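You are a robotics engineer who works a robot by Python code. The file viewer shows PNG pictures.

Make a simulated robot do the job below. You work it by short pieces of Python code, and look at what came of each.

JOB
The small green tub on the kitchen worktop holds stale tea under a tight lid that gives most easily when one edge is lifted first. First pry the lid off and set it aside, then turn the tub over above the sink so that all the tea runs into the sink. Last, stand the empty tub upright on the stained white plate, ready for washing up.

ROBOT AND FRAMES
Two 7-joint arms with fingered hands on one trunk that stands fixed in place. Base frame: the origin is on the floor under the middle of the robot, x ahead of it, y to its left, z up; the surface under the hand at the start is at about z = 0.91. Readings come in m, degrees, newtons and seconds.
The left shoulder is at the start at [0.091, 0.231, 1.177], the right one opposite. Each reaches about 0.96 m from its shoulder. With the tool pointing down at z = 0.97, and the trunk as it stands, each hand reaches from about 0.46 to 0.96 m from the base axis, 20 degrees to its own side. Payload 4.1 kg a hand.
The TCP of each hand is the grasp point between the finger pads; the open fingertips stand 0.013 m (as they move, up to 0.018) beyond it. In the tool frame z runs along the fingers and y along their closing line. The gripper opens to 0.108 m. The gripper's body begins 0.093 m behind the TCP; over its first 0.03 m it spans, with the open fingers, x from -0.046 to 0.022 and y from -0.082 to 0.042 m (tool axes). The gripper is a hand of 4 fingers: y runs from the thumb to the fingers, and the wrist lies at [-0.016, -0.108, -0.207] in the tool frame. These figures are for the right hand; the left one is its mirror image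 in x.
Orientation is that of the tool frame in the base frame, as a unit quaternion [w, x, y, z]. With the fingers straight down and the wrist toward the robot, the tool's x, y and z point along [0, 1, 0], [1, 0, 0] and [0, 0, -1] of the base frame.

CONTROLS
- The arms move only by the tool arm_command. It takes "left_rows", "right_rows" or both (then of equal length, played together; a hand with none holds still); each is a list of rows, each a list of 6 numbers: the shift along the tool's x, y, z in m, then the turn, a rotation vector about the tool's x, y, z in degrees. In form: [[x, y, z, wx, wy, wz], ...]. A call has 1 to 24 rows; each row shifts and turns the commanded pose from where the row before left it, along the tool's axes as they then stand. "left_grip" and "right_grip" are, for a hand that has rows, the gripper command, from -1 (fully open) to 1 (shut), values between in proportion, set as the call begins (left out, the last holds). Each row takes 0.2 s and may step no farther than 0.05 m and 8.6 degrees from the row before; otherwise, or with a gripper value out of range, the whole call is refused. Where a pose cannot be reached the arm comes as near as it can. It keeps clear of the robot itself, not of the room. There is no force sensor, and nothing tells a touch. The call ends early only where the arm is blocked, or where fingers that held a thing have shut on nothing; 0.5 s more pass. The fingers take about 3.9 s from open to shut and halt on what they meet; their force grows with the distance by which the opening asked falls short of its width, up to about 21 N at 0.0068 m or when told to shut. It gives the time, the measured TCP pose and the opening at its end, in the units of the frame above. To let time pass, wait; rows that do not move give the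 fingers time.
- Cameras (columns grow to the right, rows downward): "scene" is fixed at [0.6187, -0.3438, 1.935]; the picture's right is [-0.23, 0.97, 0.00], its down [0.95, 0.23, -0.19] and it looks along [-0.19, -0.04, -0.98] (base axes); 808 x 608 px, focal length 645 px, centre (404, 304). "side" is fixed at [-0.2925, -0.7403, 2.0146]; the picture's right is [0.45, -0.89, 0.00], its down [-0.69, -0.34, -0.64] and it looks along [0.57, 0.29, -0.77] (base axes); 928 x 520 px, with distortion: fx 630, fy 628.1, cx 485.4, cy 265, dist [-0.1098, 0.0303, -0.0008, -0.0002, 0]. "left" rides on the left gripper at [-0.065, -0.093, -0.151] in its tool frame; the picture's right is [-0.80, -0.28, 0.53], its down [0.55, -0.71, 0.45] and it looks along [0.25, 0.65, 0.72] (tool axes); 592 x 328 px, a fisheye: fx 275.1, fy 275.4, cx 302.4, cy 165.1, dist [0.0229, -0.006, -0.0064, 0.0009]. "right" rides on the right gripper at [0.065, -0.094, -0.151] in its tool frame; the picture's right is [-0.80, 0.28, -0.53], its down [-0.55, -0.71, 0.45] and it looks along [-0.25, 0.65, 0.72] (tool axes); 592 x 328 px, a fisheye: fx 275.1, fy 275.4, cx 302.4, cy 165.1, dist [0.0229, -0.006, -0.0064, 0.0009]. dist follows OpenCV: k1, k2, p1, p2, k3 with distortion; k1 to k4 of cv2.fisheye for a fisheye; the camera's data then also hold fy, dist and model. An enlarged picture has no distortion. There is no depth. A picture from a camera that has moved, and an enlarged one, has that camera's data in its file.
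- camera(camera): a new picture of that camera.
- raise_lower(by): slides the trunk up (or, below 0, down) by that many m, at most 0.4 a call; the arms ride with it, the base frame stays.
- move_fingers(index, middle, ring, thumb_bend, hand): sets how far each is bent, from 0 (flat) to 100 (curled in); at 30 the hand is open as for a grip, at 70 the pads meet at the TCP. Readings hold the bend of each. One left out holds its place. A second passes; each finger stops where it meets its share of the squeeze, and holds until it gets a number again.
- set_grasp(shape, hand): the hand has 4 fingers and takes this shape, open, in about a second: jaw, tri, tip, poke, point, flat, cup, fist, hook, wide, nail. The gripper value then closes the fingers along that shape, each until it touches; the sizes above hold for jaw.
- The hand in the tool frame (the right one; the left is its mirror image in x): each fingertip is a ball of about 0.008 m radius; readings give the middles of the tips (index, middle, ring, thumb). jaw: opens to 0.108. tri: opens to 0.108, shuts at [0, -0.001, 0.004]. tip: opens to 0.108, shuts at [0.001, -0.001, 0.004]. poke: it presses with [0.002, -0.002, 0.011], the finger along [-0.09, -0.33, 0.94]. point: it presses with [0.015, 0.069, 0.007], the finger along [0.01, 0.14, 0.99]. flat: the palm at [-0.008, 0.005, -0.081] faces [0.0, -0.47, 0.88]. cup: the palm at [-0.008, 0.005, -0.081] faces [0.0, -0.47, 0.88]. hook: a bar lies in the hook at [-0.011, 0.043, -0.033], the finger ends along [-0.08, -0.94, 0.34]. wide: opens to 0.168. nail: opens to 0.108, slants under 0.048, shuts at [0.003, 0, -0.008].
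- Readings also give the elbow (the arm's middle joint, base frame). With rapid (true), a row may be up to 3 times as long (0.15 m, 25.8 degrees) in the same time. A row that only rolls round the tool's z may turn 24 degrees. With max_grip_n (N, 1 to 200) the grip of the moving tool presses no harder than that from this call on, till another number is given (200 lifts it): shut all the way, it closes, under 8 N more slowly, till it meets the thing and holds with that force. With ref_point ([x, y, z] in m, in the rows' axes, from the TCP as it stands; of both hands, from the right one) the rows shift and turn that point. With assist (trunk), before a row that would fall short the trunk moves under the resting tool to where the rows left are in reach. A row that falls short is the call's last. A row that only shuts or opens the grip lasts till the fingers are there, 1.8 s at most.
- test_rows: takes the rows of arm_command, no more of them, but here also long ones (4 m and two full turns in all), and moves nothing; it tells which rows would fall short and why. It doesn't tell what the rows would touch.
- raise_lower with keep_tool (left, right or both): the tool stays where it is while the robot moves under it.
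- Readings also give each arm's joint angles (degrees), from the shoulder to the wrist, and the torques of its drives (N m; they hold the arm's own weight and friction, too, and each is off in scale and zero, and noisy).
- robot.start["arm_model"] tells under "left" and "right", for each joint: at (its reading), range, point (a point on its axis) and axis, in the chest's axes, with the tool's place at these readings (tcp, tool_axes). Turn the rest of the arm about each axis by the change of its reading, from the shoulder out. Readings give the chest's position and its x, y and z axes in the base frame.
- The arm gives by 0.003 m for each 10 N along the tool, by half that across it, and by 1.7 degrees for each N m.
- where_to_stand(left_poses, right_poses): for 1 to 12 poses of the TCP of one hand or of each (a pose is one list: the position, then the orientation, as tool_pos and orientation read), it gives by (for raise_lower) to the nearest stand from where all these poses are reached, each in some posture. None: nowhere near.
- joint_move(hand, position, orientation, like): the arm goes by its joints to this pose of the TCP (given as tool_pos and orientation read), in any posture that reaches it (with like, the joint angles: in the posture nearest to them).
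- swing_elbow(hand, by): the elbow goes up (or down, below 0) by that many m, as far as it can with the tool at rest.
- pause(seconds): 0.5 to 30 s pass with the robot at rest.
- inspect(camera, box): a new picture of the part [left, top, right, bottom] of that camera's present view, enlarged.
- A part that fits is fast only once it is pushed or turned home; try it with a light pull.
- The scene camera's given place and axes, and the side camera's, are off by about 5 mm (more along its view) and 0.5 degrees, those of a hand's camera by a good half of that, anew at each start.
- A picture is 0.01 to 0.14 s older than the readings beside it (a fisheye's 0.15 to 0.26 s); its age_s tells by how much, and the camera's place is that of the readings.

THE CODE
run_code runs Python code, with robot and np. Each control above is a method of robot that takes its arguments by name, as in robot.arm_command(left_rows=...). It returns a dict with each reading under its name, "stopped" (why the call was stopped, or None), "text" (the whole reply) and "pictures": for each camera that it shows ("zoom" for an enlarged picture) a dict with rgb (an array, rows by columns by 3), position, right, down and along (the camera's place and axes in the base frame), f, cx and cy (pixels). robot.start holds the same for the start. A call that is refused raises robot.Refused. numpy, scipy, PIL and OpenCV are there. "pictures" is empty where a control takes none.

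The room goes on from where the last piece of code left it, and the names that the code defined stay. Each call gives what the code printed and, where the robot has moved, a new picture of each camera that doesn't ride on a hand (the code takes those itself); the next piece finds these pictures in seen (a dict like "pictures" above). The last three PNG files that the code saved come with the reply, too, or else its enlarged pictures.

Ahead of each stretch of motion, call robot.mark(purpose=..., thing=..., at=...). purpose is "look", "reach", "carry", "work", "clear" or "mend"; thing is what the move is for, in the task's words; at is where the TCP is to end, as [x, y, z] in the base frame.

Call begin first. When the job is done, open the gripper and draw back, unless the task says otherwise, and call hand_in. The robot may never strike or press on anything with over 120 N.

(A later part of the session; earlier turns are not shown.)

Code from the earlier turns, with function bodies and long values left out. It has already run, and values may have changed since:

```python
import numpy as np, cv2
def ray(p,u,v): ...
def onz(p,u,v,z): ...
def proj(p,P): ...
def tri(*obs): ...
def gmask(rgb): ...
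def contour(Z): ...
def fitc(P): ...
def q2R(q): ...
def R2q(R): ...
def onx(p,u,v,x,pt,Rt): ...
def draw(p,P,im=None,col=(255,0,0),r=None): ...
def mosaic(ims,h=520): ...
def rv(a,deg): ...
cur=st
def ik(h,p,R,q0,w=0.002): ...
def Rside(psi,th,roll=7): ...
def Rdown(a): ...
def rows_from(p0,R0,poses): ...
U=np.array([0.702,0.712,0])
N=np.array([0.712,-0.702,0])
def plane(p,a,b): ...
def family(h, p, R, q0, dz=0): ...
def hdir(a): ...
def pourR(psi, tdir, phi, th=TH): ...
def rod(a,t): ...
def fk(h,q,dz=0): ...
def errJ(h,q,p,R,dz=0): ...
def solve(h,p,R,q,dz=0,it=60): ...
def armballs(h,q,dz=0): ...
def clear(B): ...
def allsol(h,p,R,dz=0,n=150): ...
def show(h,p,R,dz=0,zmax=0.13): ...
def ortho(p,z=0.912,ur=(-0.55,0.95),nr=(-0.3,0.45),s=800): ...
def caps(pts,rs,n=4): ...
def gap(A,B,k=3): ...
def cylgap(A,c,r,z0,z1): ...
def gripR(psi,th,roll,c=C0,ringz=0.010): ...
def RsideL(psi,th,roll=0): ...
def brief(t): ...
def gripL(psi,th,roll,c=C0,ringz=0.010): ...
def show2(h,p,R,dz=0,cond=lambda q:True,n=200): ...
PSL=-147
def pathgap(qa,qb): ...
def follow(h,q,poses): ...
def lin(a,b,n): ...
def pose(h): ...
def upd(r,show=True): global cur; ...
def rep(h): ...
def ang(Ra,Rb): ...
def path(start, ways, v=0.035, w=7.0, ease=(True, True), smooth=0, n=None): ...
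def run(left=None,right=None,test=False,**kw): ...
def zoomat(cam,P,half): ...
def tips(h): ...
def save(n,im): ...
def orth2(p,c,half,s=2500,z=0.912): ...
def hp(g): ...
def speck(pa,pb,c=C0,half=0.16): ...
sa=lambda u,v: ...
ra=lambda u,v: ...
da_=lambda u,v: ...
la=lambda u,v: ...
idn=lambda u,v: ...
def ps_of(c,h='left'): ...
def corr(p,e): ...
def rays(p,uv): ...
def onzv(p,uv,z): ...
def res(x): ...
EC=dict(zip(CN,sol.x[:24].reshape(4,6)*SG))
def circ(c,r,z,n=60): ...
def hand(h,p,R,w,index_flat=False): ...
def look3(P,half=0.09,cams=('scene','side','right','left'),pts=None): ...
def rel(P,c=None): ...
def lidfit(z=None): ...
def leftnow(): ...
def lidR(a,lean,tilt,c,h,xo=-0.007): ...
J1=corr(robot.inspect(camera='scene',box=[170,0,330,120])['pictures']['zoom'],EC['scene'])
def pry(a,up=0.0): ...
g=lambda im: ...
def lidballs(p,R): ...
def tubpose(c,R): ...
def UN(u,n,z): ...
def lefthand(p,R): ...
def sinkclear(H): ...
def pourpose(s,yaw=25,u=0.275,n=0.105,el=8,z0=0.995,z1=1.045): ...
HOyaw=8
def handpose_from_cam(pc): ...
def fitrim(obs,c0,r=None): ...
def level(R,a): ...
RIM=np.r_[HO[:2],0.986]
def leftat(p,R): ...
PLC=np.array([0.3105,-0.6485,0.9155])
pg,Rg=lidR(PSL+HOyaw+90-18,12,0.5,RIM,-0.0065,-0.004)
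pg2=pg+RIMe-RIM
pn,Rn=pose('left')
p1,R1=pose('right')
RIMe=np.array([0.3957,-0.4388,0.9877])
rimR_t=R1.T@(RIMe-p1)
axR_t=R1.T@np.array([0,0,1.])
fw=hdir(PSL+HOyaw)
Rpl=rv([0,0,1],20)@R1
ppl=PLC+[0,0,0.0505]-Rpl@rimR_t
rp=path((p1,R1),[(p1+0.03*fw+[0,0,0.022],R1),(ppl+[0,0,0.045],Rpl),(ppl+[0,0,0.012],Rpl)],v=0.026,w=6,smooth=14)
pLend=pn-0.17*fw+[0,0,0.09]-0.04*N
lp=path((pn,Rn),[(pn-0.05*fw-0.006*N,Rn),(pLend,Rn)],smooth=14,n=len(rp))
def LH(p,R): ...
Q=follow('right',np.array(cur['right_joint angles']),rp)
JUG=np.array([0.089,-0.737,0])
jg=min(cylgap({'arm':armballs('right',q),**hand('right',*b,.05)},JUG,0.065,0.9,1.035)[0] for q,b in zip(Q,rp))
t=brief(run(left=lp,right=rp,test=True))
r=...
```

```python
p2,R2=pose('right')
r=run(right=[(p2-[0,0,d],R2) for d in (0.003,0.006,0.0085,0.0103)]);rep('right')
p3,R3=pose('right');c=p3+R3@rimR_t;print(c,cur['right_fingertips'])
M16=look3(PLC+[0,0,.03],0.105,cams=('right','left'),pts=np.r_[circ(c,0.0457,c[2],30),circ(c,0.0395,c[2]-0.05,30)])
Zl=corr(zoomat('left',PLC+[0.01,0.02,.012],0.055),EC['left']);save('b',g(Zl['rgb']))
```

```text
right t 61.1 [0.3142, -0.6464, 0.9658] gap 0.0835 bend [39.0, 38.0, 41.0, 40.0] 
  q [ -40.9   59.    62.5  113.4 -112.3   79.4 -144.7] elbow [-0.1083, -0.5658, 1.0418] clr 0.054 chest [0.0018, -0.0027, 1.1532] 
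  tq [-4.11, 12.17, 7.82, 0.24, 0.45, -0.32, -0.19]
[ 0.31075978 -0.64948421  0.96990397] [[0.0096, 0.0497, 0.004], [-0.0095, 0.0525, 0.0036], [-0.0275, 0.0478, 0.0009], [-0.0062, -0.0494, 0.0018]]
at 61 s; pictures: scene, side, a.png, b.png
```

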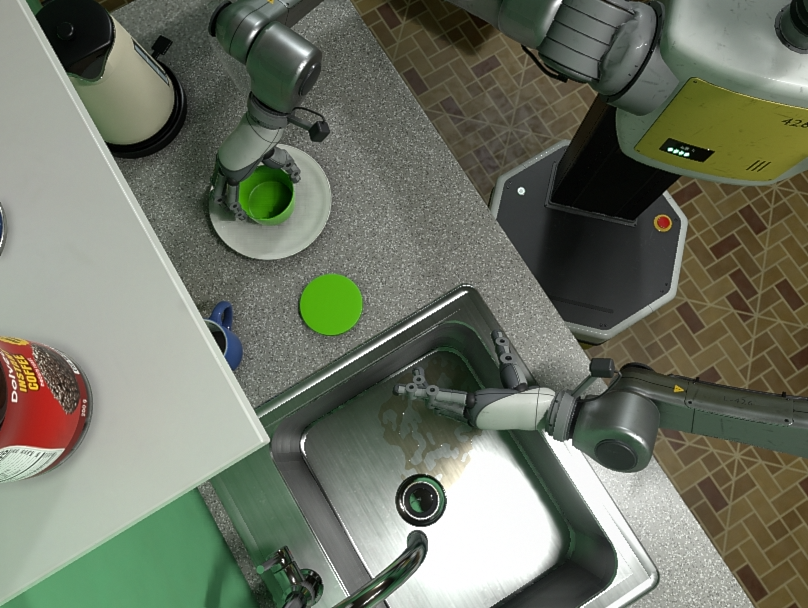

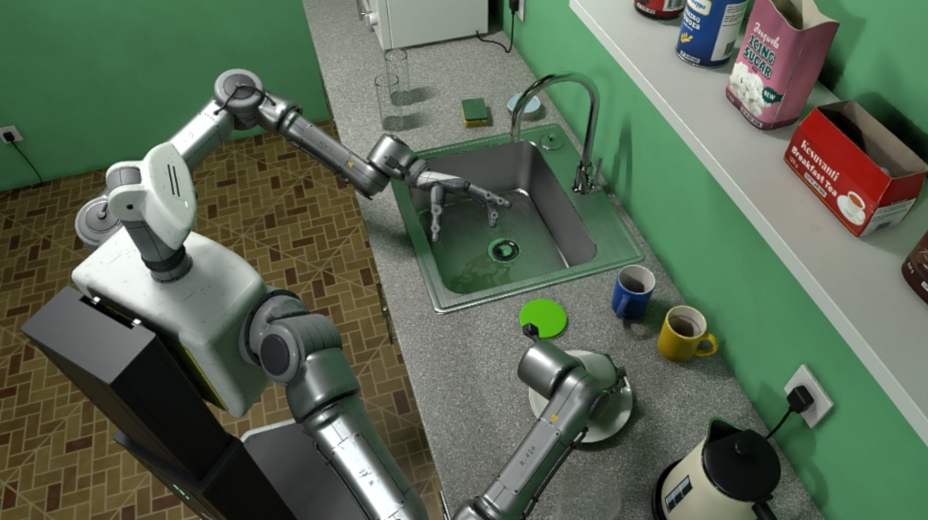

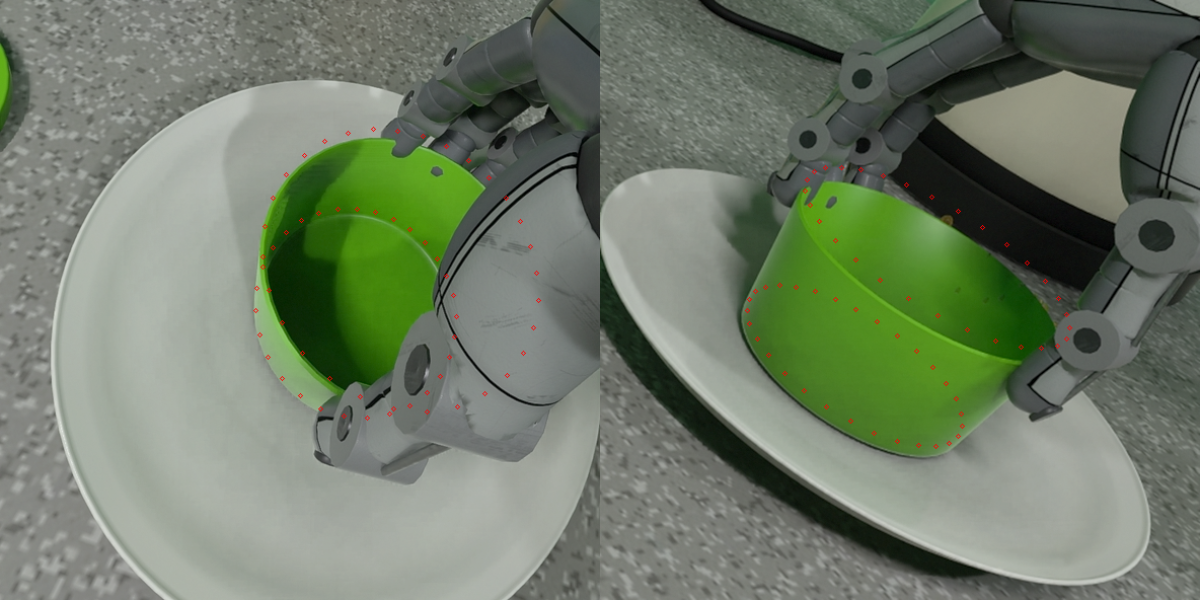

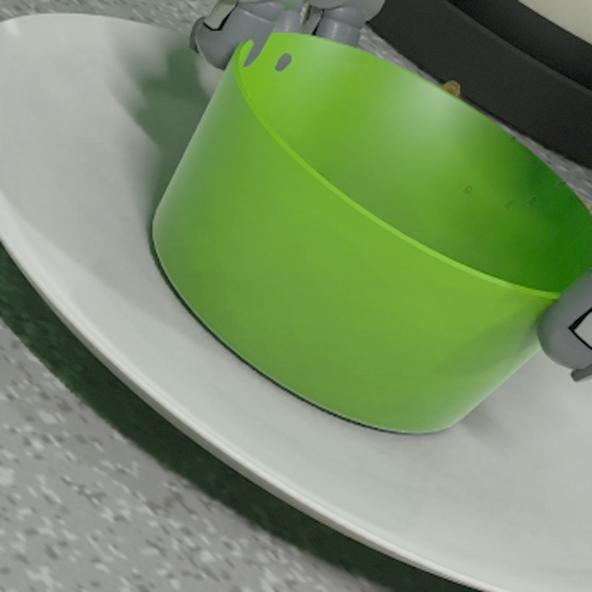

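```python
p3,R3=pose('right');pend=p3+[0,0,0.14]+0.09*U
rp=path((p3,R3),[(p3+[0,0,0.05],R3),(pend,R3)],v=0.028,smooth=14)
Q=follow('right',np.array(cur['right_joint angles']),rp)
jg=min(cylgap({'arm':armballs('right',q),**hand('right',*b,.06)},JUG,0.065,0.9,1.035)[0] for q,b in zip(Q,rp));cl_=min(clear(armballs('right',q)) for q in Q);t=brief(run(right=rp,test=True));print(Q[-1].round(),jg,cl_,t)
robot.mark(purpose='clear',thing='small green tub',at=list(map(float,pend)))
r=upd(robot.arm_command(right_rows=[[0]*6],right_grip=-1));print(cur['right_finger_gap'],cur['right_tool_pos'])
if t=='OK' and jg[0]>0.025 and cl_>0.025 and cur['right_finger_gap']>0.1:
    p3,R3=pose('right')
    r=run(right=path((p3,R3),[(p3+[0,0,0.05],R3),(pend,R3)],v=0.028,smooth=14));rep('right')
M17=look3(PLC+[0,0,.03],0.12,cams=('scene','left'))
Sn=robot.camera(camera='scene')['pictures']['scene'];Dn=robot.camera(camera='side')['pictures']['side']
save('b',robot.inspect(camera='scene',box=[250,250,620,540])['pictures']['zoom']['rgb'])
Jn=robot.inspect(camera='scene',box=[170,0,330,120])['pictures']['zoom']
save('c',mosaic([g(J1['rgb']),g(Jn['rgb'])],480))
```

```text
[ -36.   81.   68.  112. -104.   91. -128.] (0.0493, 'arm') 0.05588773170594154 OK
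0.1053 [0.3134, -0.6459, 0.9621]
right t 65.0 [0.3772, -0.5844, 1.1067] gap 0.1053 bend [31.0, 30.0, 30.0, 30.0] 
  q [ -36.2   80.5   69.5  112.5 -103.6   92.7 -128.1] elbow [-0.0192, -0.6134, 1.1441] clr 0.150 chest [0.0034, -0.0037, 1.1512] 
  tq [2.93, 12.21, 10.21, -1.03, 0.29, -0.94, -0.07]
at 65 s; pictures: scene, side, a.png, b.png, c.png
```

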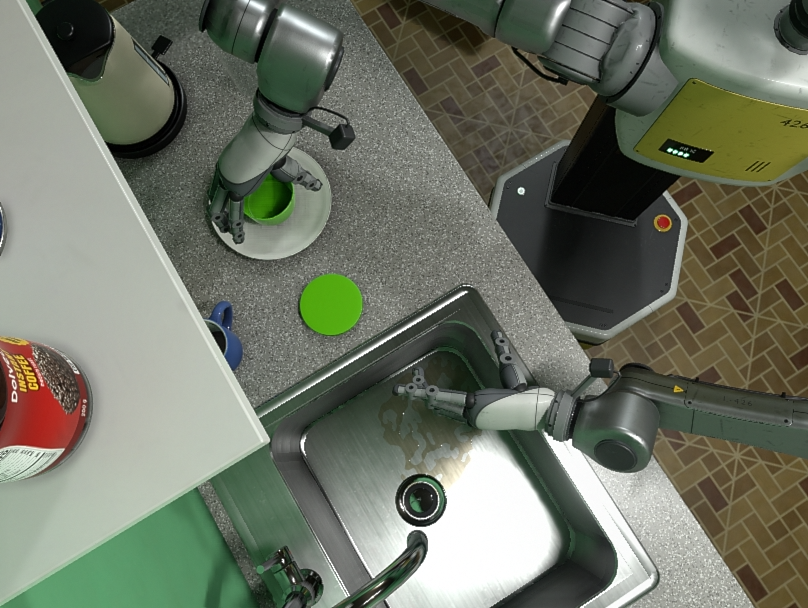

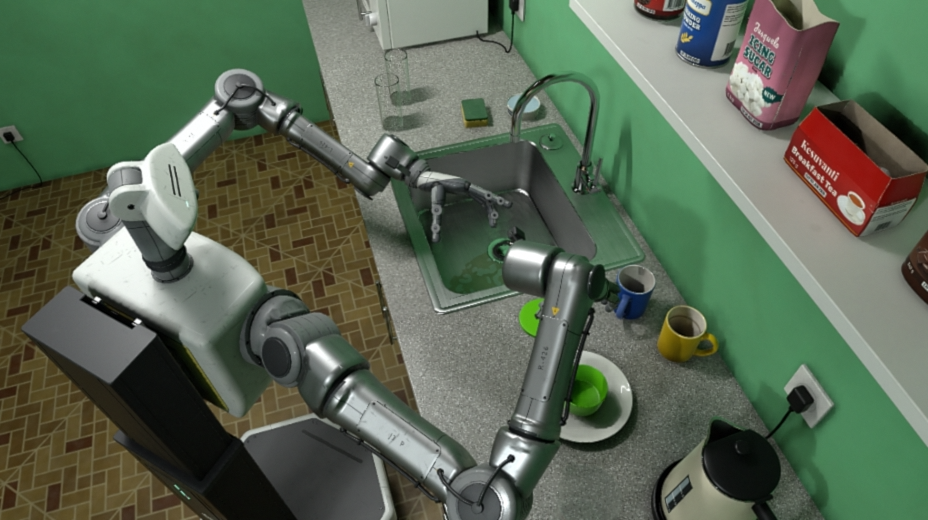

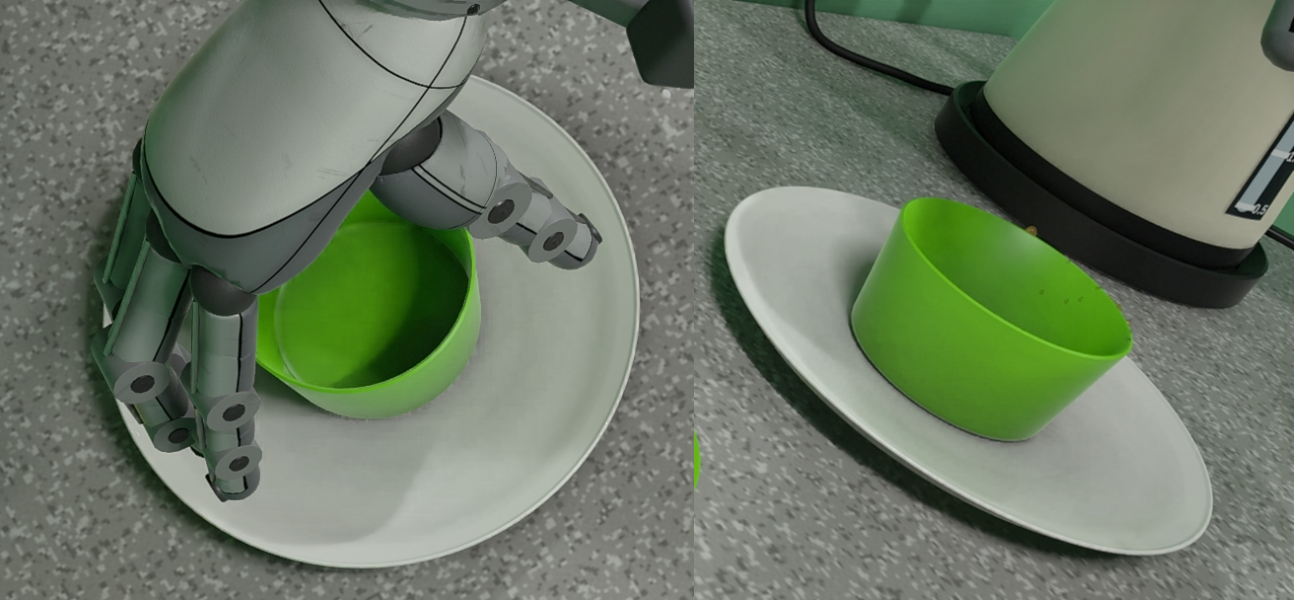

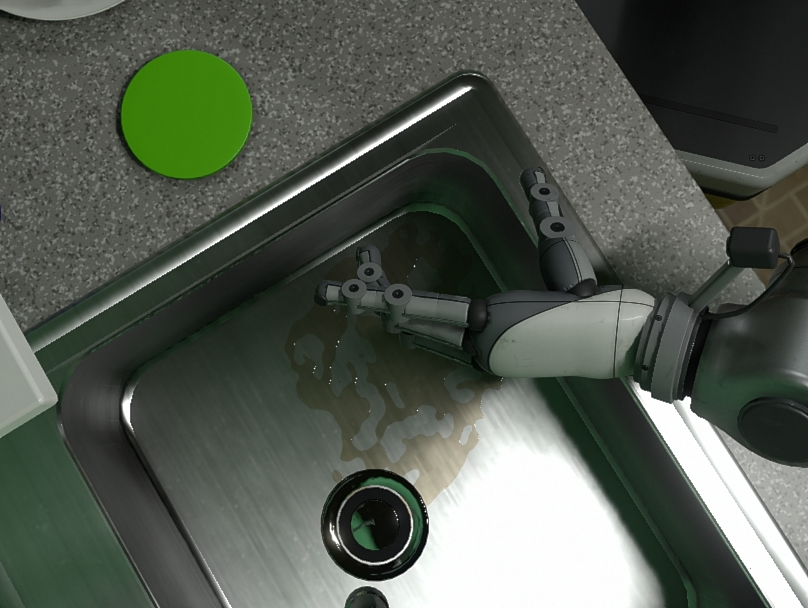

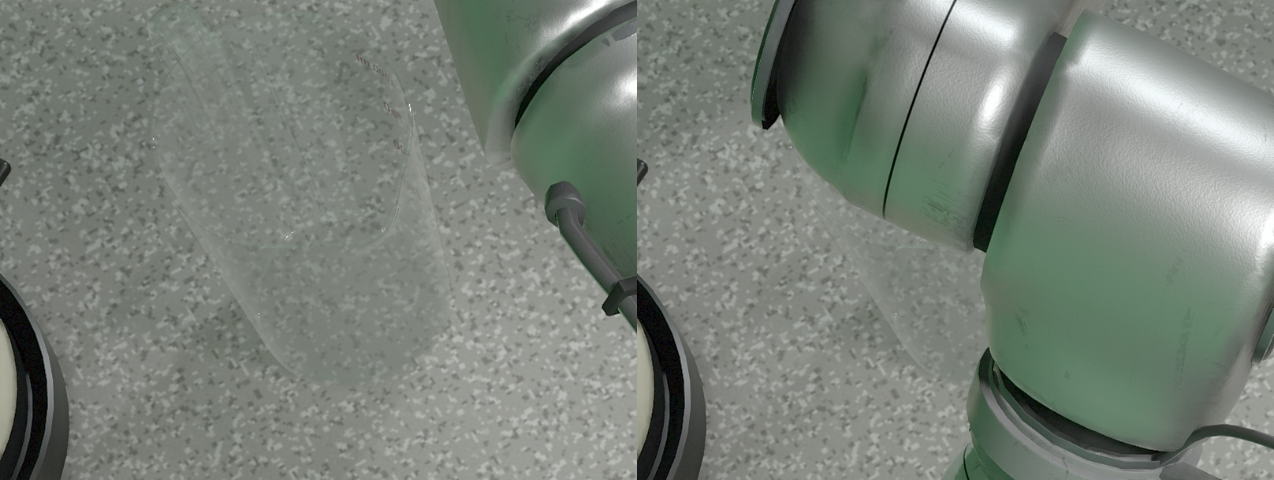

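Request:
hand_in()

```text
Handed in.
```

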